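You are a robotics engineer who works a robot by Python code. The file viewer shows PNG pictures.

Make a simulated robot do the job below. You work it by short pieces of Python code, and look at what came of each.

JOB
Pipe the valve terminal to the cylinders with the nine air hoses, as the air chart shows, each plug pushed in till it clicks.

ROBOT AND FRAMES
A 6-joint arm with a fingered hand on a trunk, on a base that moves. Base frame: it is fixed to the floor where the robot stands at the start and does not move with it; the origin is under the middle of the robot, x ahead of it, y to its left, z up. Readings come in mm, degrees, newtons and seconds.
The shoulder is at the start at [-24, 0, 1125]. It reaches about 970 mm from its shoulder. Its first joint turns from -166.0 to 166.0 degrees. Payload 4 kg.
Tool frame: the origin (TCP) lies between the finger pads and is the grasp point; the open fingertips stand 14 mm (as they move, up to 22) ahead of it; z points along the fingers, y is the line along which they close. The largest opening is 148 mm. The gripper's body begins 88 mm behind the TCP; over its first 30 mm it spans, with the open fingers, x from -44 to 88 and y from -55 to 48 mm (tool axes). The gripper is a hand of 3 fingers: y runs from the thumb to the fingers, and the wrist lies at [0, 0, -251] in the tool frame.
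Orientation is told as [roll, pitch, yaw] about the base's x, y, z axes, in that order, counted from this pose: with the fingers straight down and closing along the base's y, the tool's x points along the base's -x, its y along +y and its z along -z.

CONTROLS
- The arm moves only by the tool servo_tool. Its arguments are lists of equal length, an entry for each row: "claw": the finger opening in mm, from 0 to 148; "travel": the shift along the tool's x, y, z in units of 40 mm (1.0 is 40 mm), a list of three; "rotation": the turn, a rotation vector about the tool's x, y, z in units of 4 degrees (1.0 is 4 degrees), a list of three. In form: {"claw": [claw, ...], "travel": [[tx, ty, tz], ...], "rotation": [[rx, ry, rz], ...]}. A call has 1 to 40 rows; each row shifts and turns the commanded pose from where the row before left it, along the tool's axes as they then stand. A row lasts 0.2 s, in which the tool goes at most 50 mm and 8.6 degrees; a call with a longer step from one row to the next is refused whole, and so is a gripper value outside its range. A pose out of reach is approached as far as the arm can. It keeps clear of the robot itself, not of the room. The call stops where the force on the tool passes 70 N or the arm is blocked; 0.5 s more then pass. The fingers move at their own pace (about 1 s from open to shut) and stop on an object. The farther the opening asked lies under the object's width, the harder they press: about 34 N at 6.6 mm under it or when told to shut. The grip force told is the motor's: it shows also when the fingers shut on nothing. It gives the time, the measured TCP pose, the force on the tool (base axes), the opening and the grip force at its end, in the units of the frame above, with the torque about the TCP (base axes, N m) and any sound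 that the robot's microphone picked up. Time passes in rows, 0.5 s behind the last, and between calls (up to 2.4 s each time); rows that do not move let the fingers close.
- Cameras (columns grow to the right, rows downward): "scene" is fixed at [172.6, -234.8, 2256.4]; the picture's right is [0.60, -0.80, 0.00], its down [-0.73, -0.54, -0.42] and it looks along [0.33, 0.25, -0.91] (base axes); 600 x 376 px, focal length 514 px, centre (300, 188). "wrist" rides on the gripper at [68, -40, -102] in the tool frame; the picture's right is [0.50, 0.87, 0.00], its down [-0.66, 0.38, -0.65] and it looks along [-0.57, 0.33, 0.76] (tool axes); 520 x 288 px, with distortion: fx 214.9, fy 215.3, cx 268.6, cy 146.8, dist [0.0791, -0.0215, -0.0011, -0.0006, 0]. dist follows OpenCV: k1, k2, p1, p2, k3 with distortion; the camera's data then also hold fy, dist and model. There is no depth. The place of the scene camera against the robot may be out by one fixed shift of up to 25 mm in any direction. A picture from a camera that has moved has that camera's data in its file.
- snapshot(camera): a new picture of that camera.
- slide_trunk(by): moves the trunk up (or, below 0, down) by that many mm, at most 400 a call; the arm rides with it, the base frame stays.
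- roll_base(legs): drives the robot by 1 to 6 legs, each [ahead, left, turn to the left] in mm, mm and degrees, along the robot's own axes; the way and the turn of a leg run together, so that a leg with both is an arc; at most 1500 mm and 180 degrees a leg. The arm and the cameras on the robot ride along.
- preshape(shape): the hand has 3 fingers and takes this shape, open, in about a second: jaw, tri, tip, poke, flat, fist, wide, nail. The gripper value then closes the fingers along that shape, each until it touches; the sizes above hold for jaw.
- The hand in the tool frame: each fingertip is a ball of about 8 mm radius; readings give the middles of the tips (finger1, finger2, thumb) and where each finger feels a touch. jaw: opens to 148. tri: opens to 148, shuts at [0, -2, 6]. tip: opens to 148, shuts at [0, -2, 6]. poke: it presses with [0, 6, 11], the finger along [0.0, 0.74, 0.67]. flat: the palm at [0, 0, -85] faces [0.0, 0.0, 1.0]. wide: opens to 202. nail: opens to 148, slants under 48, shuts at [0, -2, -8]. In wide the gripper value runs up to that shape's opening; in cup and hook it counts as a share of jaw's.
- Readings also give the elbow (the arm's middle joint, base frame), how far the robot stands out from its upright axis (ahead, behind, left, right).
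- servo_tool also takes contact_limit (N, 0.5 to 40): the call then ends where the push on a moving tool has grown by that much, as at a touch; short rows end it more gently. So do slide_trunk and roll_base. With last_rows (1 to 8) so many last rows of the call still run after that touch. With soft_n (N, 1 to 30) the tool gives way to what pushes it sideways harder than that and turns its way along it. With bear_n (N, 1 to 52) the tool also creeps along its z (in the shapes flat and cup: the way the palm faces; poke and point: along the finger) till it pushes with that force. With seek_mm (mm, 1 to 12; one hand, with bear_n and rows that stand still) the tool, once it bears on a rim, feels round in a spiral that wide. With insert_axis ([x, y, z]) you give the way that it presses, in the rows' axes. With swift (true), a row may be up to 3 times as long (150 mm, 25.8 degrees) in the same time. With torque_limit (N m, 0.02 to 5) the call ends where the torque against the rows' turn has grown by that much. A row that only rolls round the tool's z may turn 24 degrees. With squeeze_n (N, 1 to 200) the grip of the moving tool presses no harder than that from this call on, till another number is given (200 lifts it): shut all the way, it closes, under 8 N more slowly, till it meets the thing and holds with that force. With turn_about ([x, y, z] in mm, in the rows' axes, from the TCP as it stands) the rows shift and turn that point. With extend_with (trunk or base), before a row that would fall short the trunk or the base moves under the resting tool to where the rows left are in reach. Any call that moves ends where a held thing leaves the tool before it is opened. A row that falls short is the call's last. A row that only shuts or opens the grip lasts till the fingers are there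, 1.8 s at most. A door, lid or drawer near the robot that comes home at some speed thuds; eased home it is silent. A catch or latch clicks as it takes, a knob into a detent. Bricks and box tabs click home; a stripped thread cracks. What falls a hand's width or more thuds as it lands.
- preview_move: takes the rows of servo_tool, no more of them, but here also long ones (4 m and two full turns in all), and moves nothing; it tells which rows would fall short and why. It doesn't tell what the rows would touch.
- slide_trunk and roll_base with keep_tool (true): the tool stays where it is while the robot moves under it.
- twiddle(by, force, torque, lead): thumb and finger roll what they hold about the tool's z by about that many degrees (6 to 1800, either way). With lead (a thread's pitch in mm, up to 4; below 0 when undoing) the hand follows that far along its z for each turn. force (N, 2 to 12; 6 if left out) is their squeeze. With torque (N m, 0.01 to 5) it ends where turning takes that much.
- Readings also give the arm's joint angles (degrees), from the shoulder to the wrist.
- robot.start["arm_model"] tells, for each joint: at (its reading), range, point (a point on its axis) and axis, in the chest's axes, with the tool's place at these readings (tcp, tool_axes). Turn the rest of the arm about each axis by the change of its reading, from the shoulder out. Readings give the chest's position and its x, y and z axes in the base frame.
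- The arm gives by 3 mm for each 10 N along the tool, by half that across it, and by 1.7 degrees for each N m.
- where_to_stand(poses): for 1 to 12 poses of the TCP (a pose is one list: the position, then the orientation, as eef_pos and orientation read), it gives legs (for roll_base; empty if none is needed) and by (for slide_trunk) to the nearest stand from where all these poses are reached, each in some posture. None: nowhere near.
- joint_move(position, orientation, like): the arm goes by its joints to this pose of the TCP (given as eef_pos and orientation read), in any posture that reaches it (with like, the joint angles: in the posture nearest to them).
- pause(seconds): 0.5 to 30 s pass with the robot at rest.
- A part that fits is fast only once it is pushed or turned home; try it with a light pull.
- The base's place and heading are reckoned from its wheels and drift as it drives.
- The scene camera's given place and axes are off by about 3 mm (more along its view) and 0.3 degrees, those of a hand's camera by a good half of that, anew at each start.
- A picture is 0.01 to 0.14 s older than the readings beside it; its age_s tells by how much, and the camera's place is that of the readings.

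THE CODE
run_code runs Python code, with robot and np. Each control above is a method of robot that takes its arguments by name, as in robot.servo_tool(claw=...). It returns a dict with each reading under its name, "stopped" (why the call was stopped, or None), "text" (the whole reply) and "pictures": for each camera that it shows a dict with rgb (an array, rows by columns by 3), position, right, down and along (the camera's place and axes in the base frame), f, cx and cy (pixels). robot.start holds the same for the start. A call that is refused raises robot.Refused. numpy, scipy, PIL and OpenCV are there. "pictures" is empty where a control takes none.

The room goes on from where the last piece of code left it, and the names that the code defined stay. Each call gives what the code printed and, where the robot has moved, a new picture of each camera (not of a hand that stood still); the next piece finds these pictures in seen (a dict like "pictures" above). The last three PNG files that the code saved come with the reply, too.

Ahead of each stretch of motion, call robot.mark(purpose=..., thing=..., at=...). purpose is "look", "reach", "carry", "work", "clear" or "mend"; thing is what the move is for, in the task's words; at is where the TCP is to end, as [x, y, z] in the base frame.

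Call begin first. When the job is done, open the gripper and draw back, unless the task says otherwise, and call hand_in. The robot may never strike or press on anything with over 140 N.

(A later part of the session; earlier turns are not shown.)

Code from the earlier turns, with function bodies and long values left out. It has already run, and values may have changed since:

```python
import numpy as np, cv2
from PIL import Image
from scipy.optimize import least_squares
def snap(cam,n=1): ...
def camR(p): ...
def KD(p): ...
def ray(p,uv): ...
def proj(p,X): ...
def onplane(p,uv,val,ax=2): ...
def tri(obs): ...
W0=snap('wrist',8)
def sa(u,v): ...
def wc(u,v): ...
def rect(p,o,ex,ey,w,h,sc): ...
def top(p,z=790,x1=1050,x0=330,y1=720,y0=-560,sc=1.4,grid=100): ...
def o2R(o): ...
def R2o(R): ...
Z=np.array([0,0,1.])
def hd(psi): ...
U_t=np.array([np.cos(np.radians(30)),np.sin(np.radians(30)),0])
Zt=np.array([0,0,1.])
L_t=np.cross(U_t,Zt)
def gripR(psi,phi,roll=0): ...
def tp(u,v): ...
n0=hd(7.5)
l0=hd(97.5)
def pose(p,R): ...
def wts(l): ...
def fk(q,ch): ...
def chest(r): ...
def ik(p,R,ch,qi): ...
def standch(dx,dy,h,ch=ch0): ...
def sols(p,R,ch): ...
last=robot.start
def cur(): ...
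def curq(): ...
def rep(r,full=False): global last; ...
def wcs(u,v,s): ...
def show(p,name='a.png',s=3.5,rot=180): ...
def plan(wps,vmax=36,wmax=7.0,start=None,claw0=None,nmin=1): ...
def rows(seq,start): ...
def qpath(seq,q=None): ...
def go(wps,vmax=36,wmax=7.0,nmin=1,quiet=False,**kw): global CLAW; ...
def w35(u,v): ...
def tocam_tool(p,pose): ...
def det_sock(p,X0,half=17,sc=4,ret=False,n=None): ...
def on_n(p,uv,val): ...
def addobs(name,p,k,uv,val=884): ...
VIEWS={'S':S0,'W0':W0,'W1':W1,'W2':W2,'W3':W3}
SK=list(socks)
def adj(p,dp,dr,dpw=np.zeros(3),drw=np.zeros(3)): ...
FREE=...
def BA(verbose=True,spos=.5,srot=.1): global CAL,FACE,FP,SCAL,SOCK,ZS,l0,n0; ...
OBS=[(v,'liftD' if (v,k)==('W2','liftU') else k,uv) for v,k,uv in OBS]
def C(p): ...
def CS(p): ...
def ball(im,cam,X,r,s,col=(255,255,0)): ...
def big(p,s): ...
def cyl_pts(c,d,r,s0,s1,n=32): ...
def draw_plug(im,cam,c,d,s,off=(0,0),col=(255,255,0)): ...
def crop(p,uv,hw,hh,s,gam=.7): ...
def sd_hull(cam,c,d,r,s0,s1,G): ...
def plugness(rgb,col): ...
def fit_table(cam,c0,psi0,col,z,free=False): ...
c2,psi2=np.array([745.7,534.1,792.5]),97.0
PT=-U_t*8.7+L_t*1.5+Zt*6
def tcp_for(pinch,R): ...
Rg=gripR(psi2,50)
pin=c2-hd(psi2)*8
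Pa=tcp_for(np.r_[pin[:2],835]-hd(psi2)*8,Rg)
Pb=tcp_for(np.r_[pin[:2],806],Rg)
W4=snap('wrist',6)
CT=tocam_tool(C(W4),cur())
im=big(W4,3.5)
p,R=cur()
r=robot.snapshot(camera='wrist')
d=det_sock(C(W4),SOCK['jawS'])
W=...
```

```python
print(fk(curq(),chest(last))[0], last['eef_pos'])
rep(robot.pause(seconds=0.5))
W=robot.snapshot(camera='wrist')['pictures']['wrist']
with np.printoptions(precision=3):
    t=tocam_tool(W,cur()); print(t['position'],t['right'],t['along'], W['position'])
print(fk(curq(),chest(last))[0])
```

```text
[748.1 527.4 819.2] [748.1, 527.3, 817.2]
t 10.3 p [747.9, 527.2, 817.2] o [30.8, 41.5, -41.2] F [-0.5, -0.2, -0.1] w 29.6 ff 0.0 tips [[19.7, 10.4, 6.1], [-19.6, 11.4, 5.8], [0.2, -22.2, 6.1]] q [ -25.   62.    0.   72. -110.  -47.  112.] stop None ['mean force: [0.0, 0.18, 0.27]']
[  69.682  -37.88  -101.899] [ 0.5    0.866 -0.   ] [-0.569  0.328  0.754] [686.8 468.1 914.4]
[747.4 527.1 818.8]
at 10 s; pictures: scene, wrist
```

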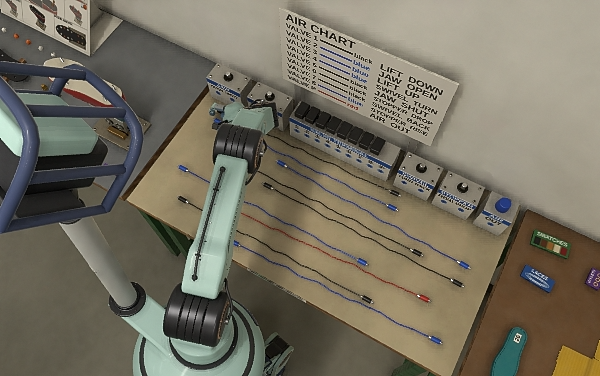

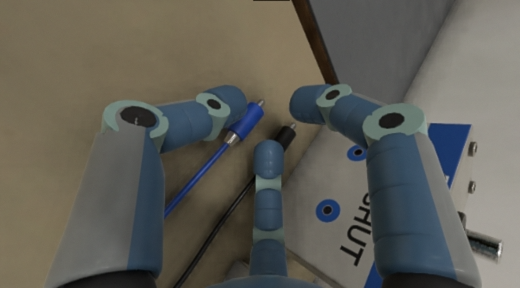

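```python
POSES={'W0':([327.6,109.9,1124.1],[0.1,0,-0.1]),'W1':([572.5,185.3,1122.3],[0,0,-0.2]),'W2':([676.4,474.4,939.4],[30.6,41.6,-56.2]),'W3':([758.7,525.5,859.9],[30.8,41.6,-56.1]),'W4':([748.1,527.3,817.2],[30.8,41.5,-41.2])}
with np.printoptions(precision=4):
  for k,(p,o) in POSES.items():
    R=o2R(o); t=tocam_tool(VIEWS[k],(np.array(p),R)); print(k,np.round(t['position'],2),'base off',np.round(R@(t['position']-[68,-40,-102]),2),t['right'],t['along'])
```

```text
W0 [  68.53  -40.14 -100.77] base off [-0.53 -0.14 -1.23] [0.5013 0.8653 0.0038] [-0.5663  0.3248  0.7576]
W1 [  67.76  -39.04 -102.8 ] base off [0.24 0.96 0.8 ] [0.4987 0.8668 0.0003] [-0.5663  0.3255  0.7572]
W2 [  68.6   -41.08 -102.36] base off [-1.26 -0.11  0.23] [ 0.4993  0.8664 -0.0012] [-0.5657  0.327   0.7569]
W3 [  68.57  -41.5  -101.45] base off [-1.53  0.48 -0.55] [0.5004 0.8658 0.0012] [-0.5668  0.3266  0.7563]
W4 [  69.68  -37.88 -101.9 ] base off [0.78 1.8  1.86] [ 0.5003  0.8659 -0.    ] [-0.5681  0.3283  0.7546]
at 10 s; pictures: none, as the robot has not moved
```

```python
M0p=np.array([68.4,-39.5,-102.]); 
_r=np.array([.5,.8660254,0]); _a=np.array([-.5666,.3271,.7563]); _a-=_r*(_a@_r); _a/=np.linalg.norm(_a); M0R=np.stack([_r,np.cross(_a,_r),_a],1)
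def tie(W,pose):
    p,R=pose; q=dict(W); q['given']=W.get('given',W['position']); q['position']=p+R@M0p; q['right'],q['down'],q['along']=(R@M0R).T; q['pose']=(np.array(p,float),R); return q
for k,(p,o) in POSES.items(): VIEWS[k]=tie(VIEWS[k],(np.array(p),o2R(o)))
W0,W1,W2,W3,W4=[VIEWS[k] for k in POSES]
def wsnap(n=6): return tie(snap('wrist',n),cur())
s=BA(spos=.4,srot=.07)
def camT(): return tocam_tool(C(W4),W4['pose'])
print(camT()['position'])
im=big(W4,7)
for t in last['fingertips']: ball(im,camT(),t,8,7)
c,psi,dim,e=fit_table(C(W2),c2,97,'blue',793); print(c,psi)
draw_plug(im,C(W4),c,hd(psi),7)
Image.fromarray(im[400:1500,1100:2700]).save('a.png')
```

```text
line [  7.4  884.12 832.35] [0.19 1.64 1.76] cost 9.6 181
lat [ 474.17  419.06  319.23  264.13  174.68  137.73  100.79   63.83   26.88  -10.07  -47.03  -83.99 -120.95 -200.23 -255.14 -330.15 -385.25 -477.69]
scene [ 4.72  1.59 -7.07  0.06 -0.08  0.05] wrist [ 0.94  3.06 -0.04 -0.11 -0.   -0.08] [1.13 1.2  1.64 0.13 0.11 0.14]
W0 [-4.23 -0.79 -0.45 -0.09  0.13  0.19]
W1 [-0.05  0.04  0.14  0.01 -0.02  0.03]
W2 [ 0.1  -0.31 -0.17 -0.04  0.01 -0.04]
W3 [-0.17  0.16 -0.15  0.01  0.02  0.01]
W4 [ 0.14  0.1   0.26  0.02 -0.02 -0.  ]
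1L [781.81 550.94 791.09] -37.9
boxTL [811.68 619.81 891.2 ] 0.6
liftBL [834.82 465.31 779.7 ] 3.7
boxBR [826.32 492.7  787.3 ] -1.2
scr [823.55 610.91 894.2 ] 11.3
scr2 [837.34 505.47 894.11] 11.3
[  66.9  -37.5 -104. ]
[745.6 532.8 793. ] 97.06044288900677
at 10 s; pictures: a.png
```

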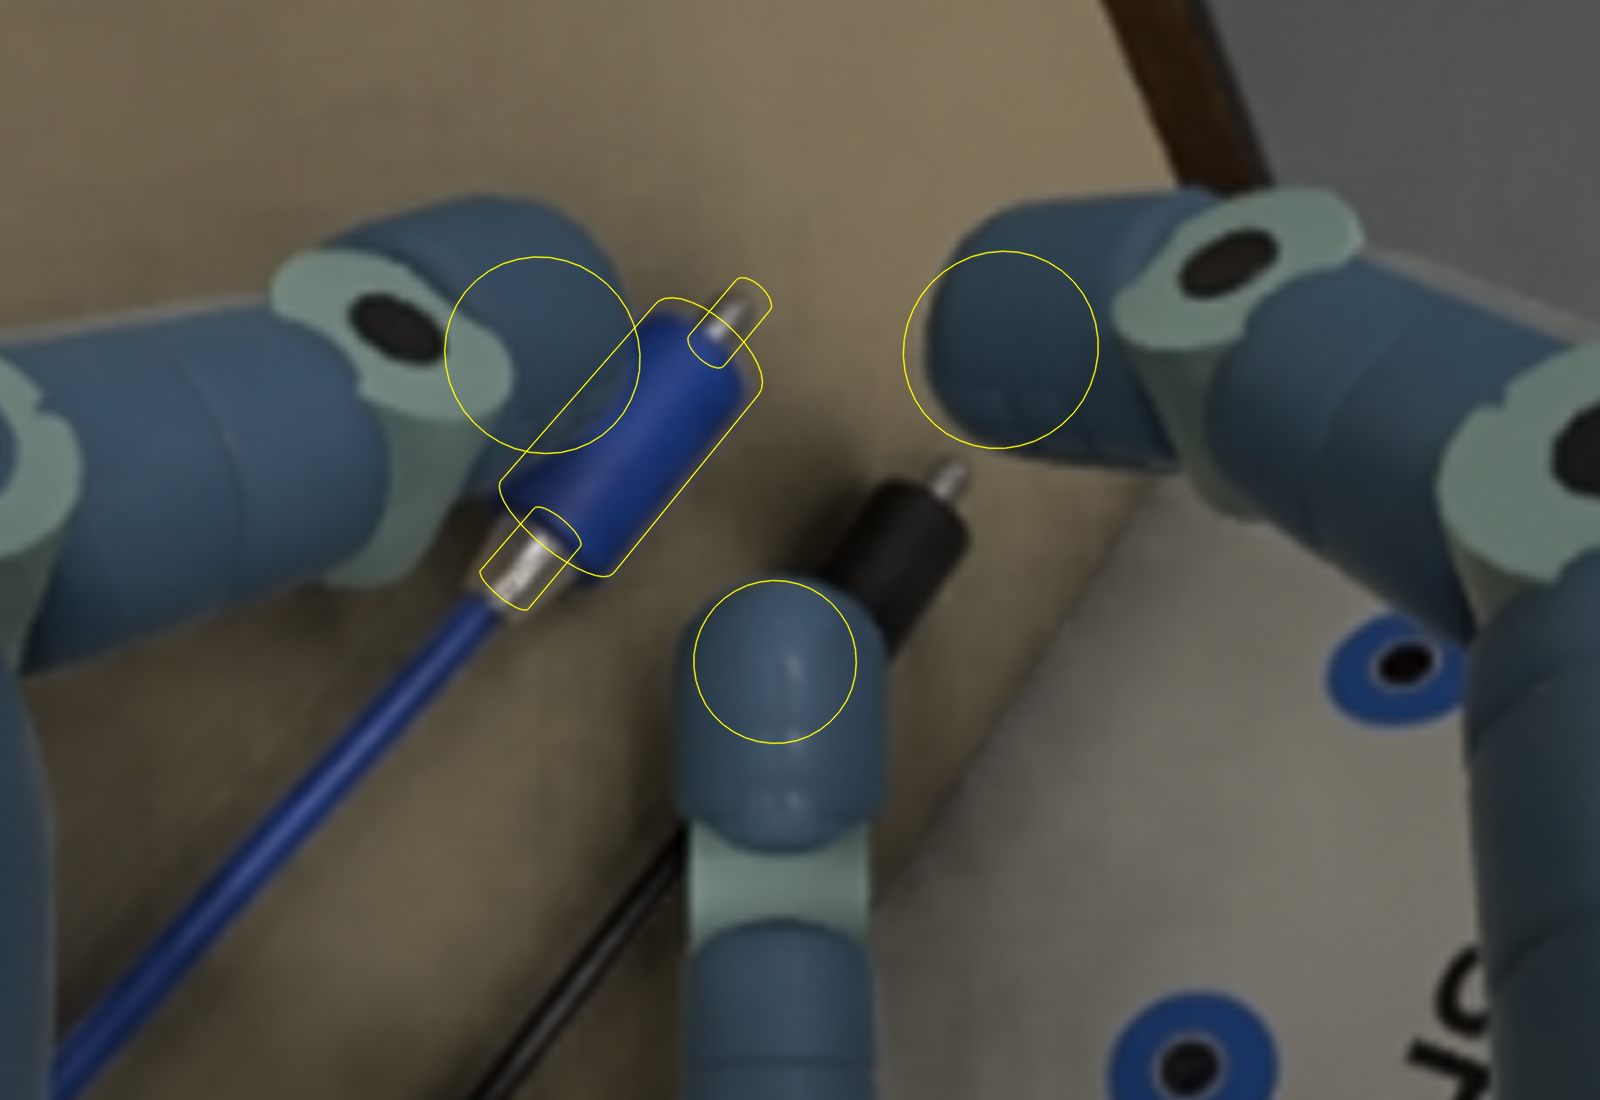

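```python
ZP=791.1
c2,psi2,dim,e=fit_table(C(W2),c2,97,'blue',ZP); print(c2,psi2)
PT=-U_t*9.2+Zt*6
Rg=gripR(psi2,50); pin=c2-hd(psi2)*8
Pc=tcp_for(np.r_[pin[:2],789],Rg)
robot.mark(purpose='reach',thing='blue air hose, left plug',at=[float(x) for x in Pc+[0,0,4]])
go([(Pc+[0,0,9],Rg,26),(Pc,Rg,26)],vmax=2.5,contact_limit=2)
print(last['text'])
p,R=cur(); print(np.array(last['fingertips'])@R.T+p)
def overlay(W,name='a.png',plug=None,box=(160,55,390,215),s=7,tips=True,extra=None):
    cam=C(W); im=big(W,s); im=np.clip((im/255.)**.75*255,0,255).astype(np.uint8)
    if tips:
        for t in last['fingertips']: ball(im,camT(),t,8,s)
    if plug is not None: draw_plug(im,cam,plug[0],plug[1],s)
    if extra: extra(im,cam,s)
    Image.fromarray(im[box[1]*s:box[3]*s,box[0]*s:box[2]*s]).save(name)
W5=wsnap(); overlay(W5,plug=(c2,hd(psi2)))
```

```text
[746.7 533.7 791.1] 97.0644348409721
t 12.7 p [747.4, 527.0, 800.5] o [30.8, 41.4, -40.8] F [-0.6, 0.2, -0.3] w 25.6 ff 0.0 tips [[17.9, 9.9, 5.9], [-18.2, 9.8, 6.0], [0.9, -21.0, 5.3]] q [ -25.   64.    0.   71. -109.  -47.  112.] stop stopped in row 9: the force on the tool changed by as much as was asked; the commanded pose now lies on the row's line, as far along as the tool got ['touch: [-, -, [-5.2, -23.2, 14.9]]', "joints allow a turn about the tool's z of: [60.0, -280.0]", "stopped in row 9: the force on the tool changed by as much as was asked; the commanded pose now lies on the row's line, as far along as the tool got"]
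  err [-0.1 -0.1  0.6] [-0.1 -0.1  0.2] rows 9
time_s: 12.7
eef_pos: [747.4, 527.0, 800.5]
orientation: [30.8, 41.4, -40.8]
contact_force: [-0.6, 0.2, -0.3]
wrist_torque: [0.04, 0.01, 0.0]
gripper_width: 25.6
finger_force: 0.0
shape: jaw
fingertips: [[17.9, 9.9, 5.9], [-18.2, 9.8, 6.0], [0.9, -21.0, 5.3]]
touch: [-, -, [-5.2, -23.2, 14.9]]
joint angles: [-24.9, 64.1, 0.0, 70.9, -109.4, -47.3, 111.5]
elbow: [555.3, 222.5, 1210.9]
joints allow a turn about the tool's z of: [60.0, -280.0]
trunk travel left (down, up): [-275.0, 42.0]
robot x, y, heading: [246.6, 79.3, -0.3]
stands out: [586.0, 278.0, 483.0, 260.0]
chest position: [190.3, 76.4, 1130.5]
chest axes: [[0.9912, -0.0041, -0.1322], [0.0041, 1.0, 0.0], [0.1322, -0.0006, 0.9912]]
stopped in row 9: the force on the tool changed by as much as was asked; the commanded pose now lies on the row's line, as far along as the tool got
[[744.8 544.5 812.3]
 [765.2 526.8 788.4]
 [729.2 522.5 789.6]]
at 13 s; pictures: scene, wrist, a.png
```

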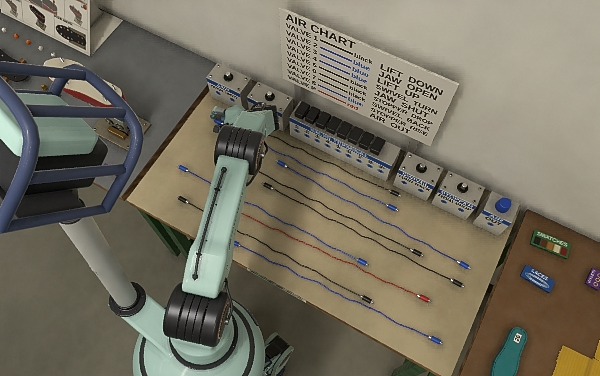

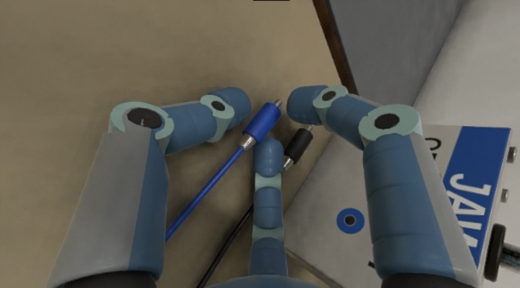

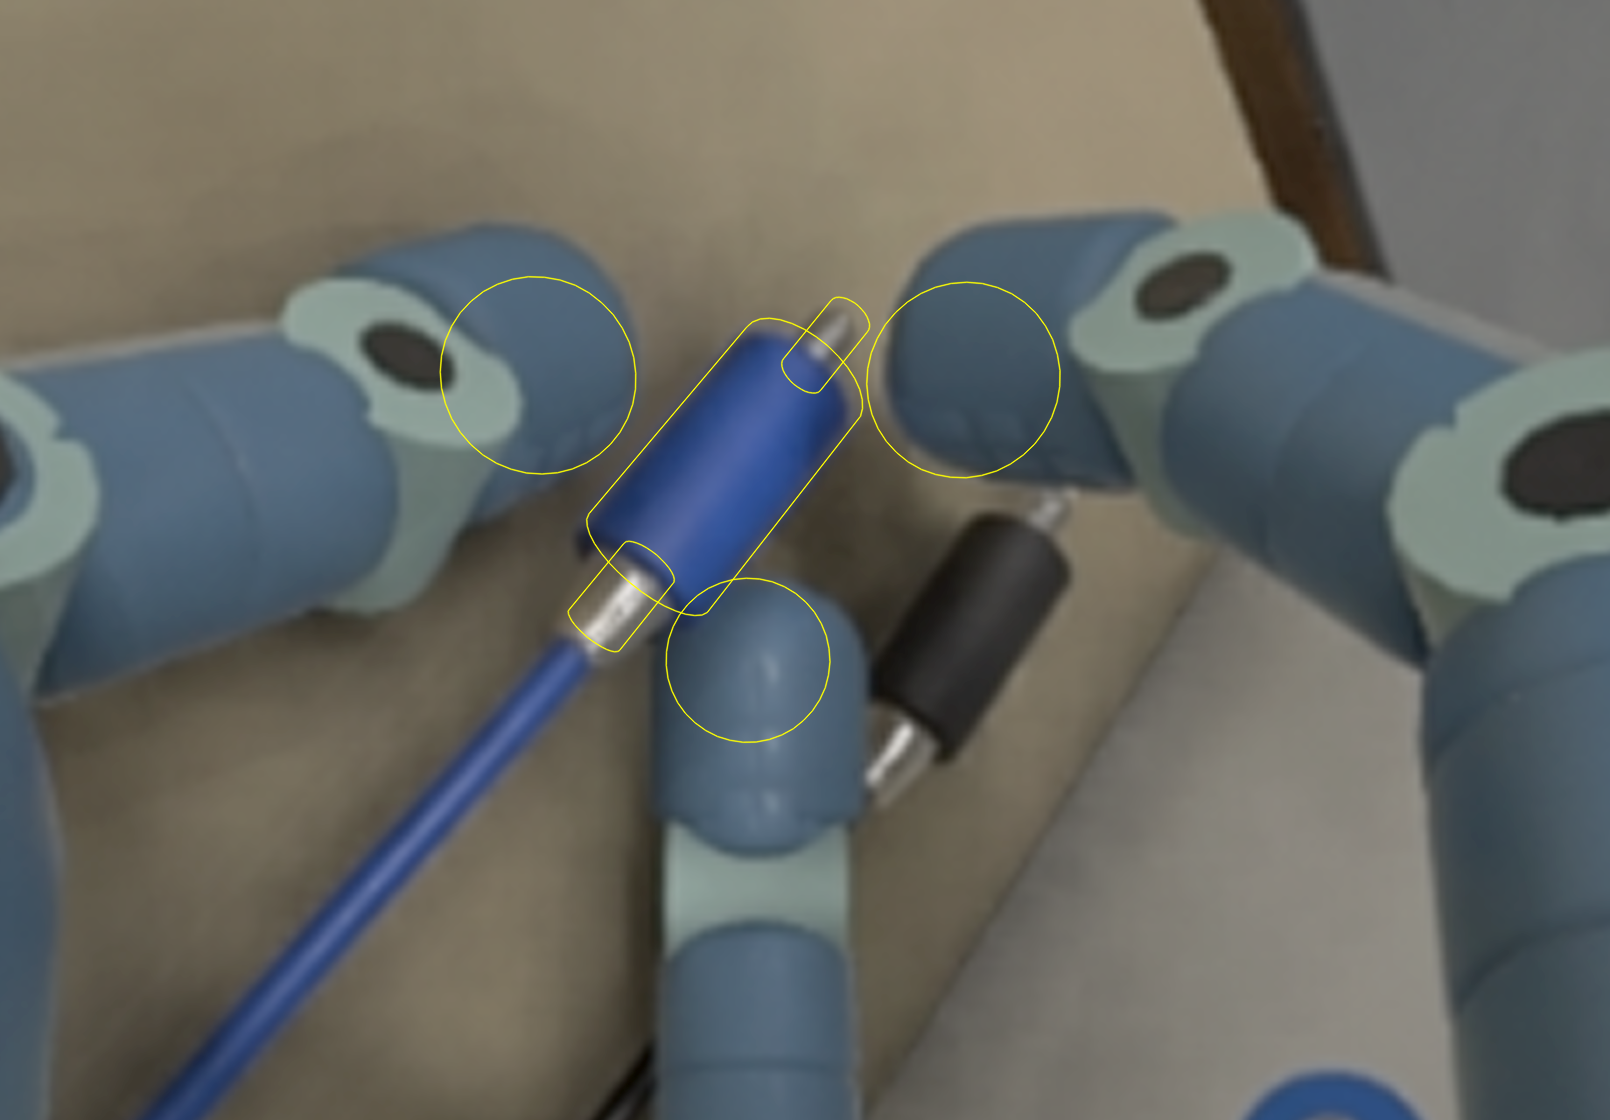

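```python
VIEWS['W5']=W5
d=det_sock(C(W5),SOCK['jawS']); print(d[0],d[1],d[2]-SOCK['jawS']); OBS.append(('W5','jawS',d[0]))
FREE['2L']={};
for k,col,c0,vs in [('2L','blue',c2,['W1','W2','W5']),('1L','black',np.array([781.8,551,791.1]),['W1','W2','W3','W5'])]:
    for v in vs:
        cam=C(VIEWS[v]); c,psi,dim,e=fit_table(cam,c0,97.3,col,ZP,True); print(k,v,c,round(psi,1),dim,round(e,2)); FREE[k][v]=proj(cam,c)
PRI=[]
_BAsrc=None
def BA(verbose=True,spos=.4,srot=.07):
    global CAL,SOCK,n0,l0,FACE,ZS,SCAL,FP
    vn=[v for v in VIEWS if v!='S']; fn=list(FREE)
    F0=[tri([(VIEWS[v],uv) for v,uv in FREE[k].items()])[0] for k in fn]
    x0=np.r_[7.4,884,828,[SOCK[k]@l0 for k in SK],SCAL,CAL,np.zeros(6*len(vn)),np.ravel(F0)]
    def un(x):
        n=hd(x[0]); l=hd(x[0]+90); S={k:n*x[1]+l*x[3+i]+Z*x[2] for i,k in enumerate(SK)}
        a=x[21:33]; V={'S':adj(VIEWS['S'],np.zeros(3),a[3:6],a[:3])}
        for i,v in enumerate(vn):
            e=x[33+6*i:39+6*i]; V[v]=adj(VIEWS[v],a[6:9],a[9:12],e[:3],e[3:])
        Fp=dict(zip(fn,x[33+6*len(vn):].reshape(-1,3))); return S,V,a,Fp
    def f(x):
        S,V,a,Fp=un(x); r=[]
        for v,k,uv in OBS: r+=list((proj(V[v],S[k])-uv)/(.2 if v in('S','W0','W1') else .4))
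        for k in fn:
            for v,uv in FREE[k].items(): r+=list((proj(V[v],Fp[k])-np.array(uv))/(.4 if k in('1L','2L') else .7))
        r+=list(a[:3]/14)+list(a[3:6]/.3)+list(a[6:9]/2.)+list(a[9:]/.25)
        for i,v in enumerate(vn):
            e=x[33+6*i:39+6*i]; r+=list(e/(np.array([5,5,1,.15,.15,.5]) if v=='W0' else np.array([spos]*3+[srot]*3)))
        r+=list(np.diff(x[7:16],2)/.1)
        for g in PRI: r.append(g(S,V,a,Fp))
        return np.array(r)
    s=least_squares(f,x0,loss='soft_l1',f_scale=2); x=s.x; S,V,a,Fp=un(x)
    cov=np.linalg.pinv(s.jac.T@s.jac); sd=np.sqrt(np.diag(cov))
    CAL=a[6:].copy(); SCAL=a[:6].copy(); SOCK=S; n0=hd(x[0]); l0=hd(x[0]+90); FACE=x[1]; ZS=x[2]; FP=Fp
    if verbose:
        with np.printoptions(precision=2):
            print('line',x[:3],sd[:3],'cost',round(s.cost,1),len(s.fun)); print('lat',x[3:21]); print('scene',a[:6],'wrist',a[6:],sd[27:33])
            for i,v in enumerate(vn[-6:]): j=vn.index(v); print(v,x[33+6*j:39+6*j])
            for k in ('1L','2L','boxTL','boxBR'): print(k,Fp[k],round(Fp[k]@n0-FACE,1))
            if PRI: print('priors',s.fun[-len(PRI):])
    return s
s=BA()
PRI=[lambda S,V,a,F:(F['2L'][2]-786.5)/1.0, lambda S,V,a,F:(F['2L'][2]-F['1L'][2])/.2, lambda S,V,a,F:(proj(tocam_tool(V['W4'],W4['pose']) if 0 else tocam_tool(adj(W4,a[6:9],a[9:]),W4['pose']),[-19.4,11.2,6])[0]-w35(941,0)[0])/.4]
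s=BA(); print(camT()['position'])
```

```text
[349.5 220. ] 17.641122315684274 [ 0.  -0.1  0.3]
2L W1 [746.3 533.3 791.1] 97.2 [ 6.8 18.7] 0.09
2L W2 [746.7 533.6 791.1] 97.1 [ 7.1 24.8] 0.07
2L W5 [747.1 532.4 791.1] 98.5 [ 7.  24.1] 0.22
1L W1 [781.4 549.1 791.1] 96.5 [ 7.  21.8] 0.17
1L W2 [781.4 550.9 791.1] 97.6 [ 6.9 24.5] 0.12
1L W3 [782.2 550.1 791.1] 97.7 [ 6.9 25.1] 0.11
1L W5 [773.7 543.8 791.1] 80.7 [14.  0.] 0.45
line [  7.42 884.19 832.83] [0.2  1.71 1.8 ] cost 40.6 197
lat [ 473.    418.1   318.18  263.32  173.82  136.88   99.94   63.     26.05  -10.91  -47.88  -84.85 -121.82 -201.17 -256.26 -331.19 -386.37 -478.89]
scene [ 2.51  3.96 -6.33  0.06  0.06  0.04] wrist [ 1.26  3.76 -0.21 -0.06 -0.09 -0.07] [1.24 1.21 1.76 0.14 0.12 0.16]
W0 [-4.34 -1.06 -0.43 -0.06  0.13  0.21]
W1 [-0.04  0.03  0.07 -0.   -0.02  0.03]
W2 [ 0.07 -0.33 -0.05 -0.04  0.01 -0.03]
W3 [-0.38  0.12 -0.1   0.01  0.05  0.02]
W4 [ 0.14  0.04  0.25  0.01 -0.02 -0.  ]
W5 [ 0.19  0.13 -0.08  0.02 -0.01 -0.02]
1L [790.79 557.48 773.84] -28.0
2L [748.02 532.79 790.43] -73.6
boxTL [812.04 619.44 891.3 ] 1.0
boxBR [826.2  492.18 787.53] -1.4
line [  7.53 883.75 833.29] [0.18 1.56 1.32] cost 47.9 200
lat [ 470.49  415.6   315.84  261.05  171.53  134.6    97.66   60.72   23.77  -13.18  -50.15  -87.11 -124.08 -203.45 -258.55 -333.49 -388.7  -481.24]
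scene [ 3.64  3.16 -5.06  0.01  0.03 -0.05] wrist [ 0.25  3.98 -1.16 -0.02 -0.03 -0.14] [0.41 1.23 1.67 0.13 0.1  0.15]
W0 [-4.34 -1.27 -0.44 -0.06  0.14  0.19]
W1 [-0.09  0.03  0.01 -0.    0.01  0.03]
W2 [ 0.12 -0.38 -0.05 -0.04  0.   -0.05]
W3 [-0.37 -0.   -0.07 -0.    0.04  0.01]
W4 [ 0.08  0.14  0.31  0.02 -0.03  0.01]
W5 [ 0.26  0.19 -0.02  0.02 -0.01 -0.01]
1L [783.03 551.11 785.91] -35.2
2L [749.88 534.71 785.95] -70.2
boxTL [810.92 618.58 891.59] 1.3
boxBR [824.4  491.24 788.9 ] -2.1
priors [-0.55  0.2  -0.38]
[  66.6  -38.2 -105.5]
at 13 s; pictures: none, as the robot has not moved
```

```python
del FREE['1L']['W5']
P_=PRI; PRI=[]; s=BA(); PRI=P_; s=BA(); print(camT()['position'])
overlay(W5,plug=(FP['2L'],hd(97.2)))
```

```text
line [  7.42 884.51 832.31] [0.2  1.7  1.78] cost 9.2 195
lat [ 474.04  418.96  319.02  263.95  174.44  137.48  100.51   63.55   26.58  -10.39  -47.37  -84.35 -121.32 -200.66 -255.61 -330.65 -385.79 -478.28]
scene [ 4.45  1.63 -6.46  0.07 -0.06  0.03] wrist [ 1.07  2.79  0.06 -0.15 -0.02 -0.1 ] [1.23 1.18 1.76 0.14 0.12 0.16]
W0 [-4.25 -0.98 -0.49 -0.09  0.14  0.19]
W1 [-0.03  0.04  0.13  0.01 -0.03  0.03]
W2 [ 0.1  -0.27 -0.12 -0.03  0.   -0.03]
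W3 [-0.15  0.13 -0.1   0.    0.02  0.01]
W4 [ 0.2   0.05  0.27  0.02 -0.03 -0.01]
W5 [-0.1   0.05 -0.09  0.    0.02 -0.  ]
1L [782.65 550.93 789.71] -37.3
2L [747.16 533.07 790.54] -74.8
boxTL [811.8  620.06 891.14] 0.6
boxBR [826.22 492.78 787.59] -1.6
line [  7.49 885.53 830.64] [0.18 1.53 1.27] cost 10.1 198
lat [ 473.23  418.01  317.95  262.82  173.21  136.2    99.19   62.18   25.17  -11.85  -48.87  -85.89 -122.91 -202.35 -257.35 -332.53 -387.73 -480.37]
scene [ 4.75  0.64 -6.26  0.06 -0.07 -0.03] wrist [ 0.02  2.8   1.08 -0.1   0.03 -0.13] [0.4  1.18 1.63 0.13 0.1  0.15]
W0 [-4.74 -1.32 -0.44 -0.09  0.13  0.2 ]
W1 [-0.09  0.06  0.11  0.01 -0.01  0.04]
W2 [ 0.1  -0.29 -0.1  -0.03  0.   -0.04]
W3 [-0.11  0.18 -0.07  0.01  0.01  0.01]
W4 [ 0.2   0.03  0.24  0.01 -0.02 -0.01]
W5 [-0.08  0.03 -0.15 -0.    0.02 -0.  ]
1L [783.62 551.69 786.89] -36.7
2L [748.45 534.35 786.89] -73.8
boxTL [812.01 620.39 889.73] 0.4
boxBR [826.15 492.88 786.49] -2.2
priors [ 0.39 -0.03 -0.12]
[  66.   -38.1 -103. ]
at 13 s; pictures: a.png
```

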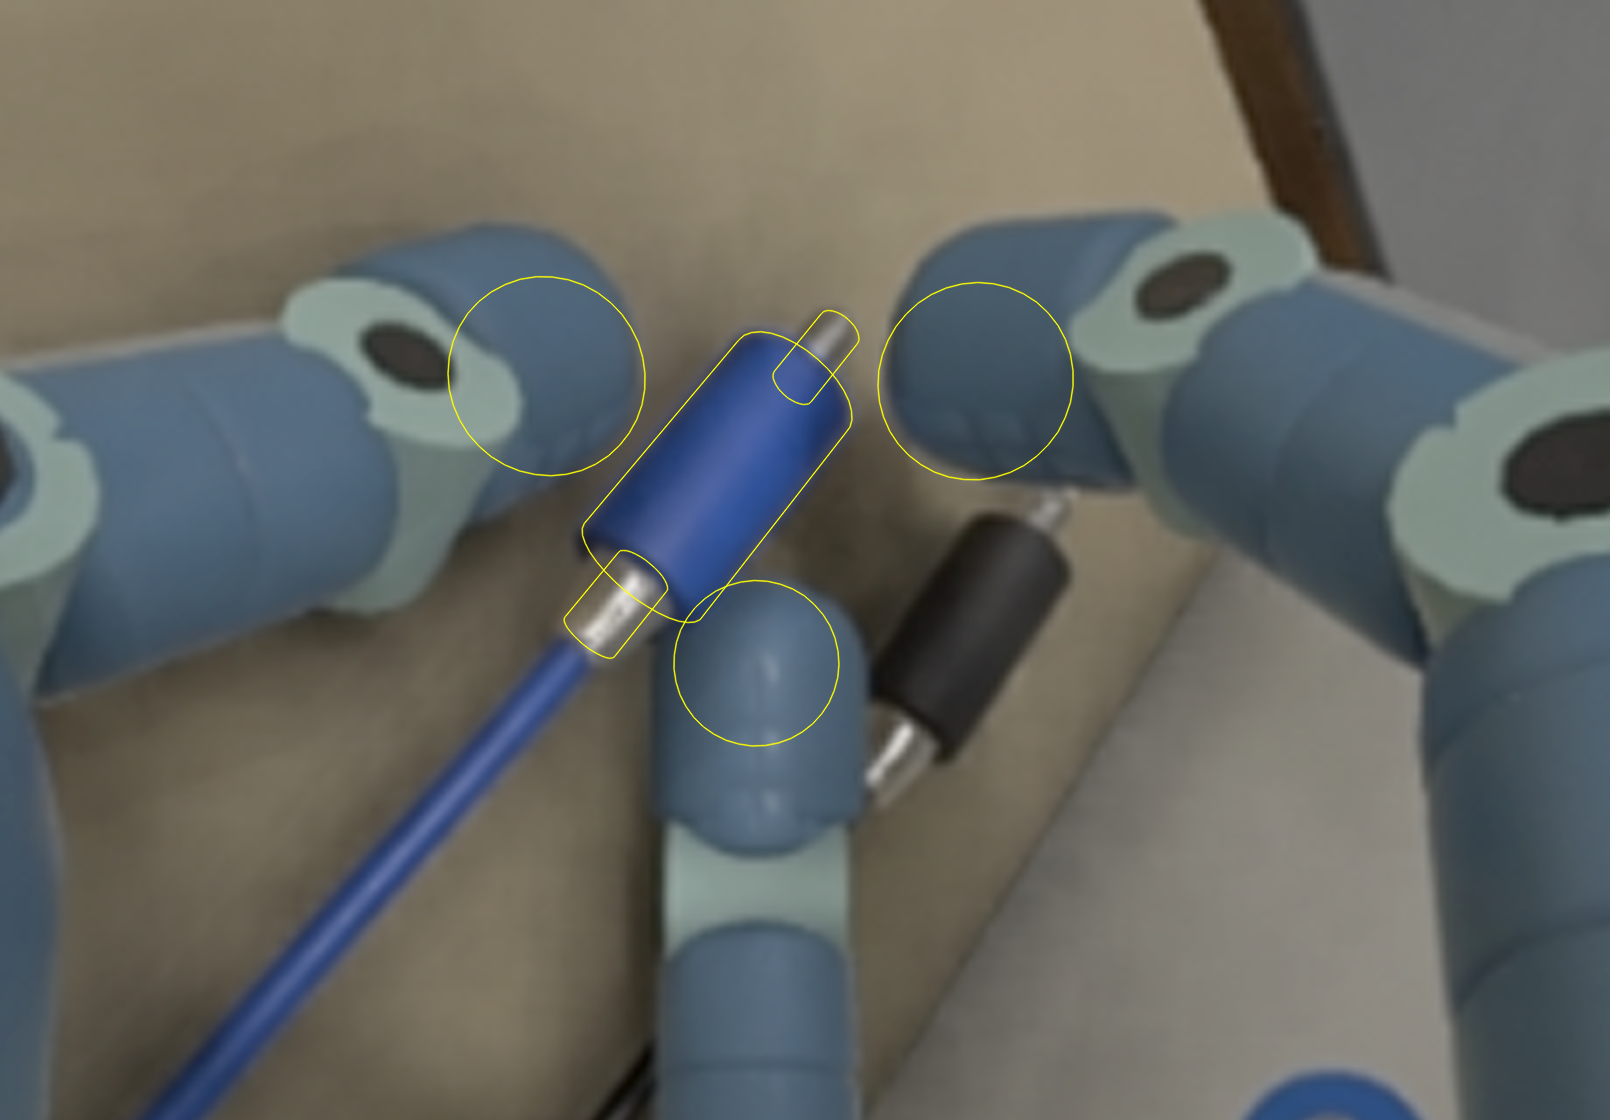

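```python
ZP=786.9; ZT=780.1
p,R=cur()
robot.mark(purpose='reach',thing='blue air hose, left plug',at=[float(x) for x in p+[1.2,1.2,-0.3]])
go([(p+[1.2,1.2,0.0],R,22),(p+[1.2,1.2,-0.4],R,0)],vmax=1,nmin=3,squeeze_n=20)
print(last['text'])
W6=wsnap(); overlay(W6,plug=(FP['2L'],hd(97.2)))
```

```text
t 14.4 p [748.4, 528.1, 803.1] o [30.8, 41.5, -40.7] F [-0.4, -0.6, 2.6] w 10.4 ff 0.1 tips [[4.9, 1.7, 3.1], [-6.1, 7.1, 4.8], [0.2, -11.3, 4.5]] q [ -25.   64.    0.   70. -110.  -47.  112.] stop None ['touch: [-, -, [-4.3, -8.5, 7.5]]', "joints allow a turn about the tool's z of: [60.0, -280.0]"]
  err [-0.2 -0.1  3. ] [0.1 0.1 0.1] rows 4
time_s: 14.4
eef_pos: [748.4, 528.1, 803.1]
orientation: [30.8, 41.5, -40.7]
contact_force: [-0.4, -0.6, 2.6]
wrist_torque: [-0.01, 0.02, 0.0]
gripper_width: 10.4
finger_force: 0.1
shape: jaw
fingertips: [[4.9, 1.7, 3.1], [-6.1, 7.1, 4.8], [0.2, -11.3, 4.5]]
touch: [-, -, [-4.3, -8.5, 7.5]]
joint angles: [-24.9, 64.2, 0.0, 70.5, -109.5, -47.4, 111.8]
elbow: [555.3, 222.5, 1210.9]
joints allow a turn about the tool's z of: [60.0, -280.0]
trunk travel left (down, up): [-275.0, 42.0]
robot x, y, heading: [246.6, 79.3, -0.3]
stands out: [587.0, 278.0, 474.0, 260.0]
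chest position: [190.0, 76.3, 1130.5]
chest axes: [[0.9912, -0.004, -0.132], [0.0041, 1.0, 0.0001], [0.132, -0.0007, 0.9913]]
at 14 s; pictures: scene, wrist, a.png
```

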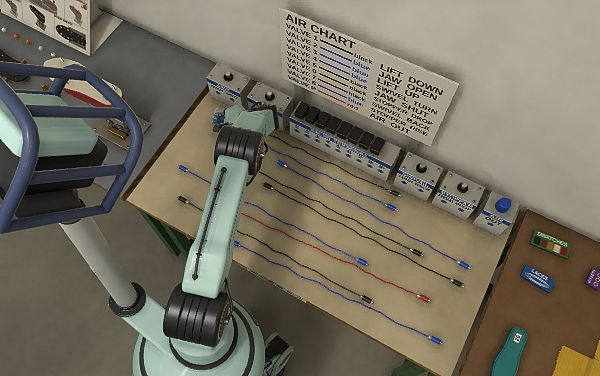

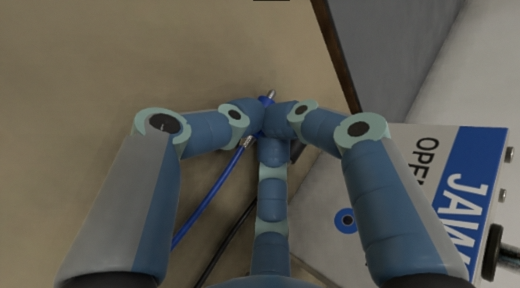

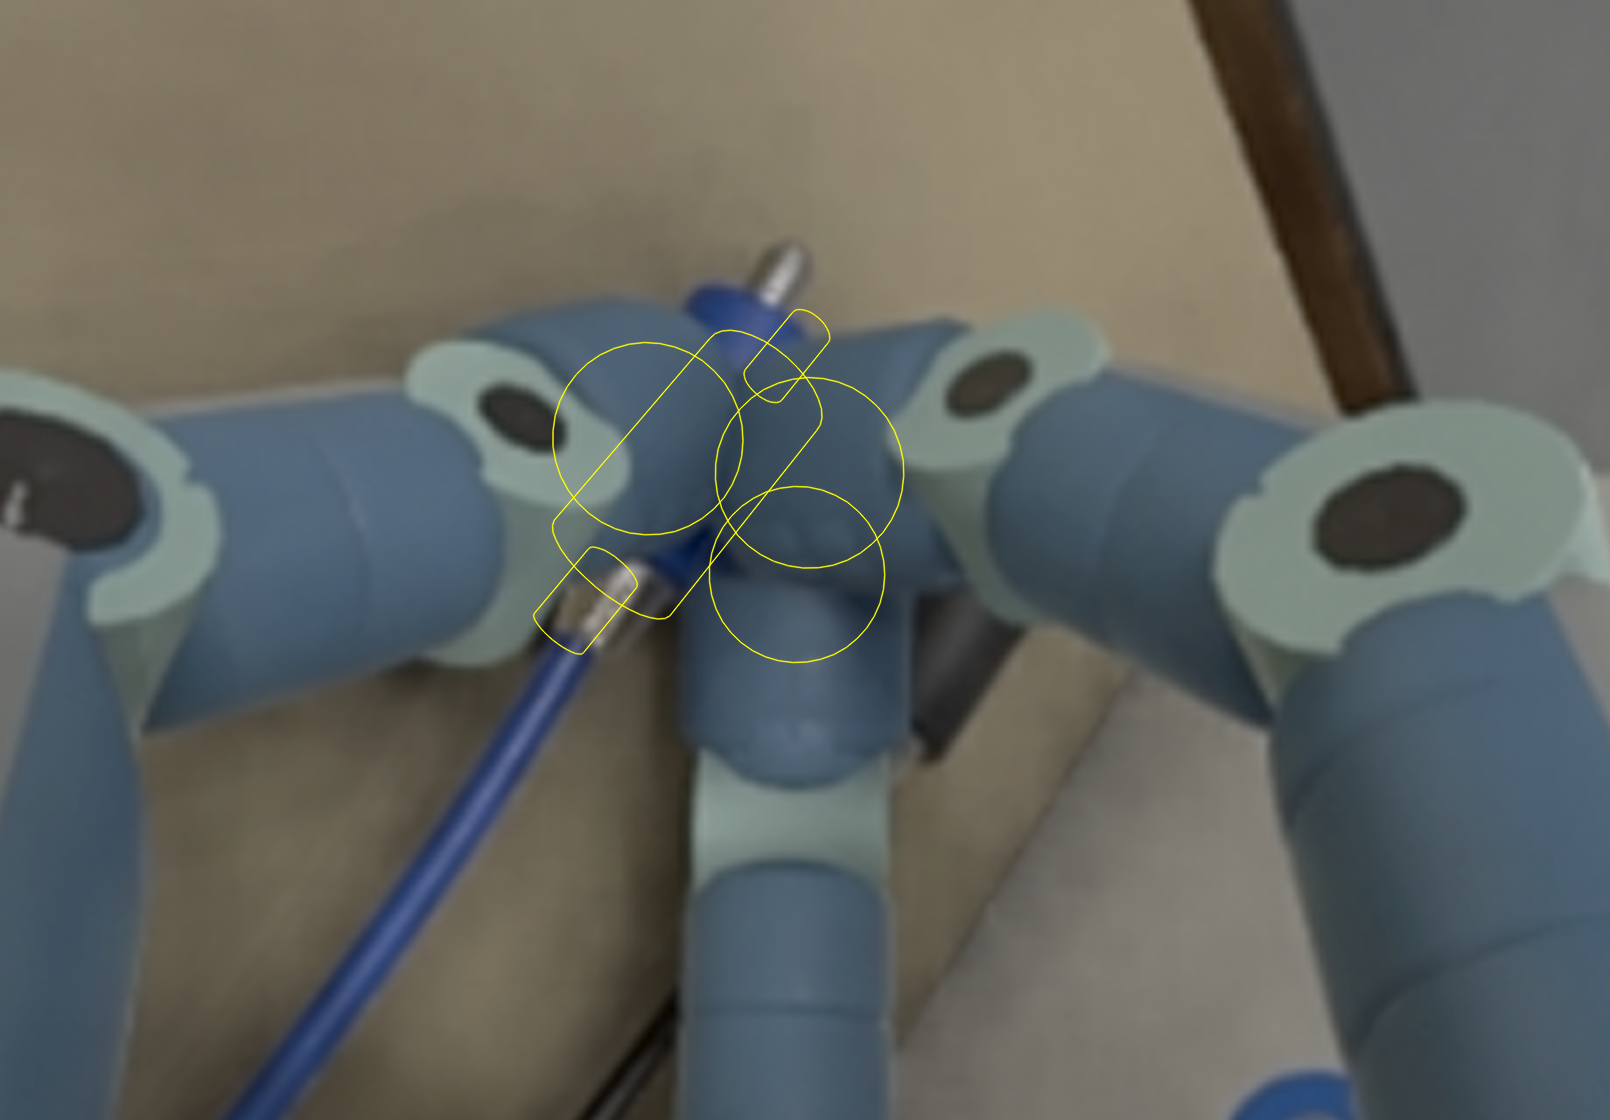

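```python
r=rep(robot.pause(seconds=0.5),True)
p,R=cur(); print(np.array(last['fingertips'])@R.T+p); print(last.get('touch'))
W6=wsnap(); show(W6,rot=0)
```

```text
time_s: 14.9
eef_pos: [748.8, 527.9, 802.7]
orientation: [30.8, 41.5, -40.8]
contact_force: [0.1, -0.2, 2.9]
mean force: [0.52, -0.51, 2.68]
wrist_torque: [0.03, -0.01, -0.03]
gripper_width: 8.2
finger_force: 19.9
shape: jaw
fingertips: [[4.7, 0.2, 4.4], [-5.9, 6.0, 4.4], [0.5, -13.1, 4.0]]
touch: [-, -, [-2.1, -8.9, 6.7]]
joint angles: [-24.9, 64.2, 0.0, 70.5, -109.5, -47.4, 111.8]
elbow: [556.4, 223.2, 1211.0]
trunk travel left (down, up): [-275.0, 42.0]
robot x, y, heading: [246.6, 79.3, -0.3]
stands out: [587.0, 278.0, 472.0, 260.0]
chest position: [190.2, 76.3, 1130.5]
chest axes: [[0.9912, -0.0041, -0.1321], [0.0041, 1.0, 0.0001], [0.1321, -0.0006, 0.9912]]
[[745.9 533.6 803.1]
 [756.6 530.9 798.3]
 [737.4 525.6 795.4]]
[None, None, [-2.1, -8.9, 6.7]]
at 15 s; pictures: scene, wrist, a.png
```

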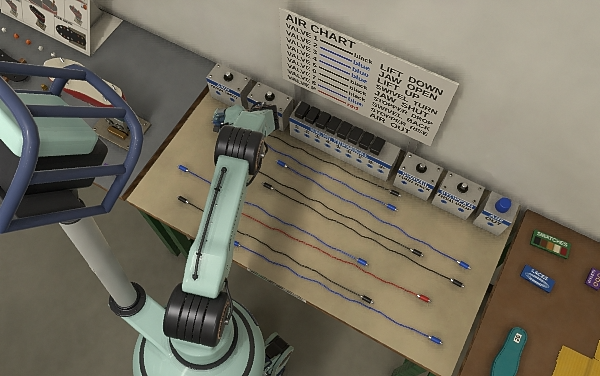

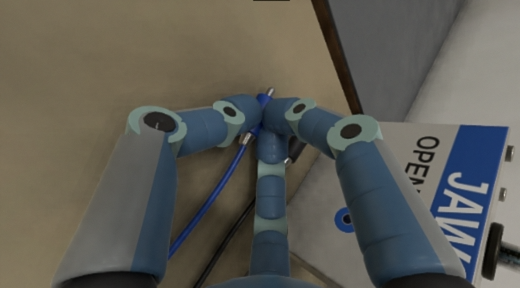

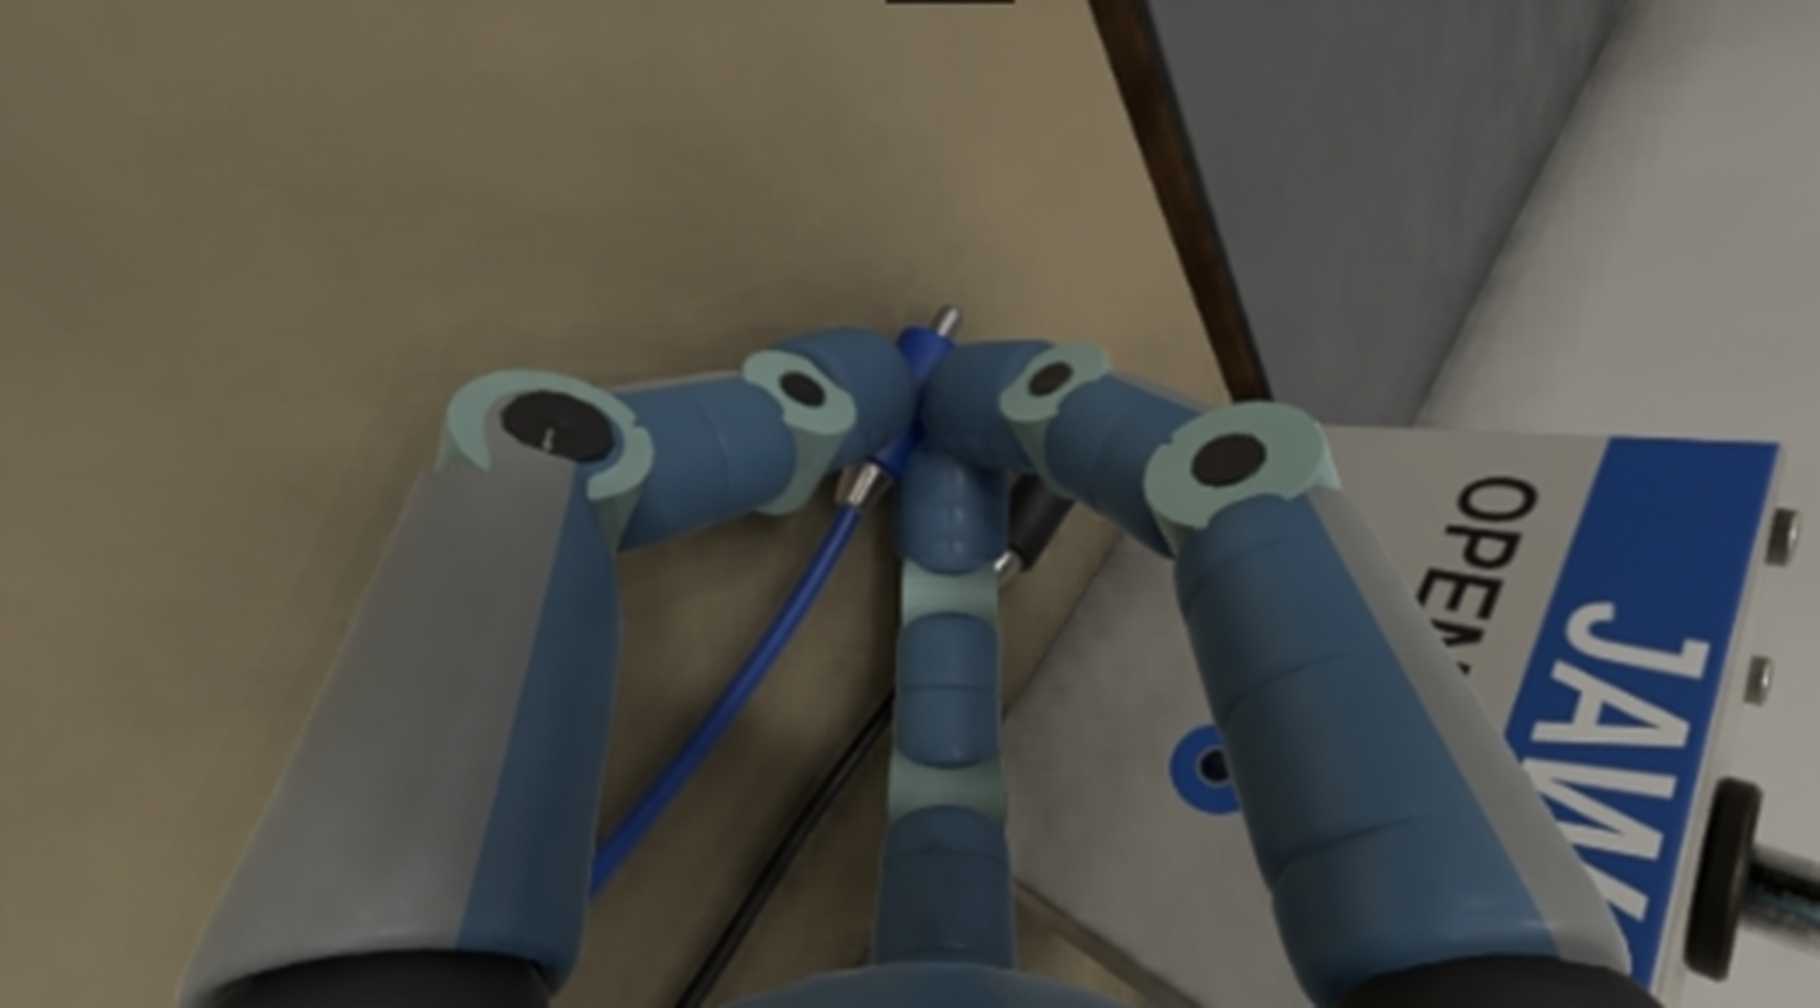

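```python
p,R=cur()
robot.mark(purpose='mend',thing='blue air hose, left plug',at=[float(x) for x in p+[0,0,1]])
go([(p+[0,0,1],R,28)],vmax=1,nmin=2)
W7=wsnap(); cam=C(W7)
c2,psi2,dim,e=fit_table(cam,FP['2L']+[-2,2,0],103,'blue',ZP); print(c2,psi2,e)
overlay(W7,plug=(c2,hd(psi2)))
p,R=cur(); print(np.array(last['fingertips'])@R.T+p)
```

```text
t 16.3 p [748.5, 528.3, 802.3] o [30.8, 41.5, -40.8] F [-0.1, 0.4, -0.8] w 28.1 ff 0.2 tips [[19.1, 11.0, 6.4], [-19.3, 11.4, 5.6], [-0.6, -22.2, 5.8]] q [ -25.   64.    0.   70. -110.  -47.  112.] stop None ["joints allow a turn about the tool's z of: [60.0, -280.0]"]
  err [-0.3  0.4 -1.4] [ 0.  0. -0.] rows 3
[746.1 538.  786.9] 108.11269757010236 0.19302986897158902
[[746.1 547.2 815.1]
 [768.2 528.  790.3]
 [730.1 522.9 789.7]]
at 16 s; pictures: scene, wrist, a.png
```

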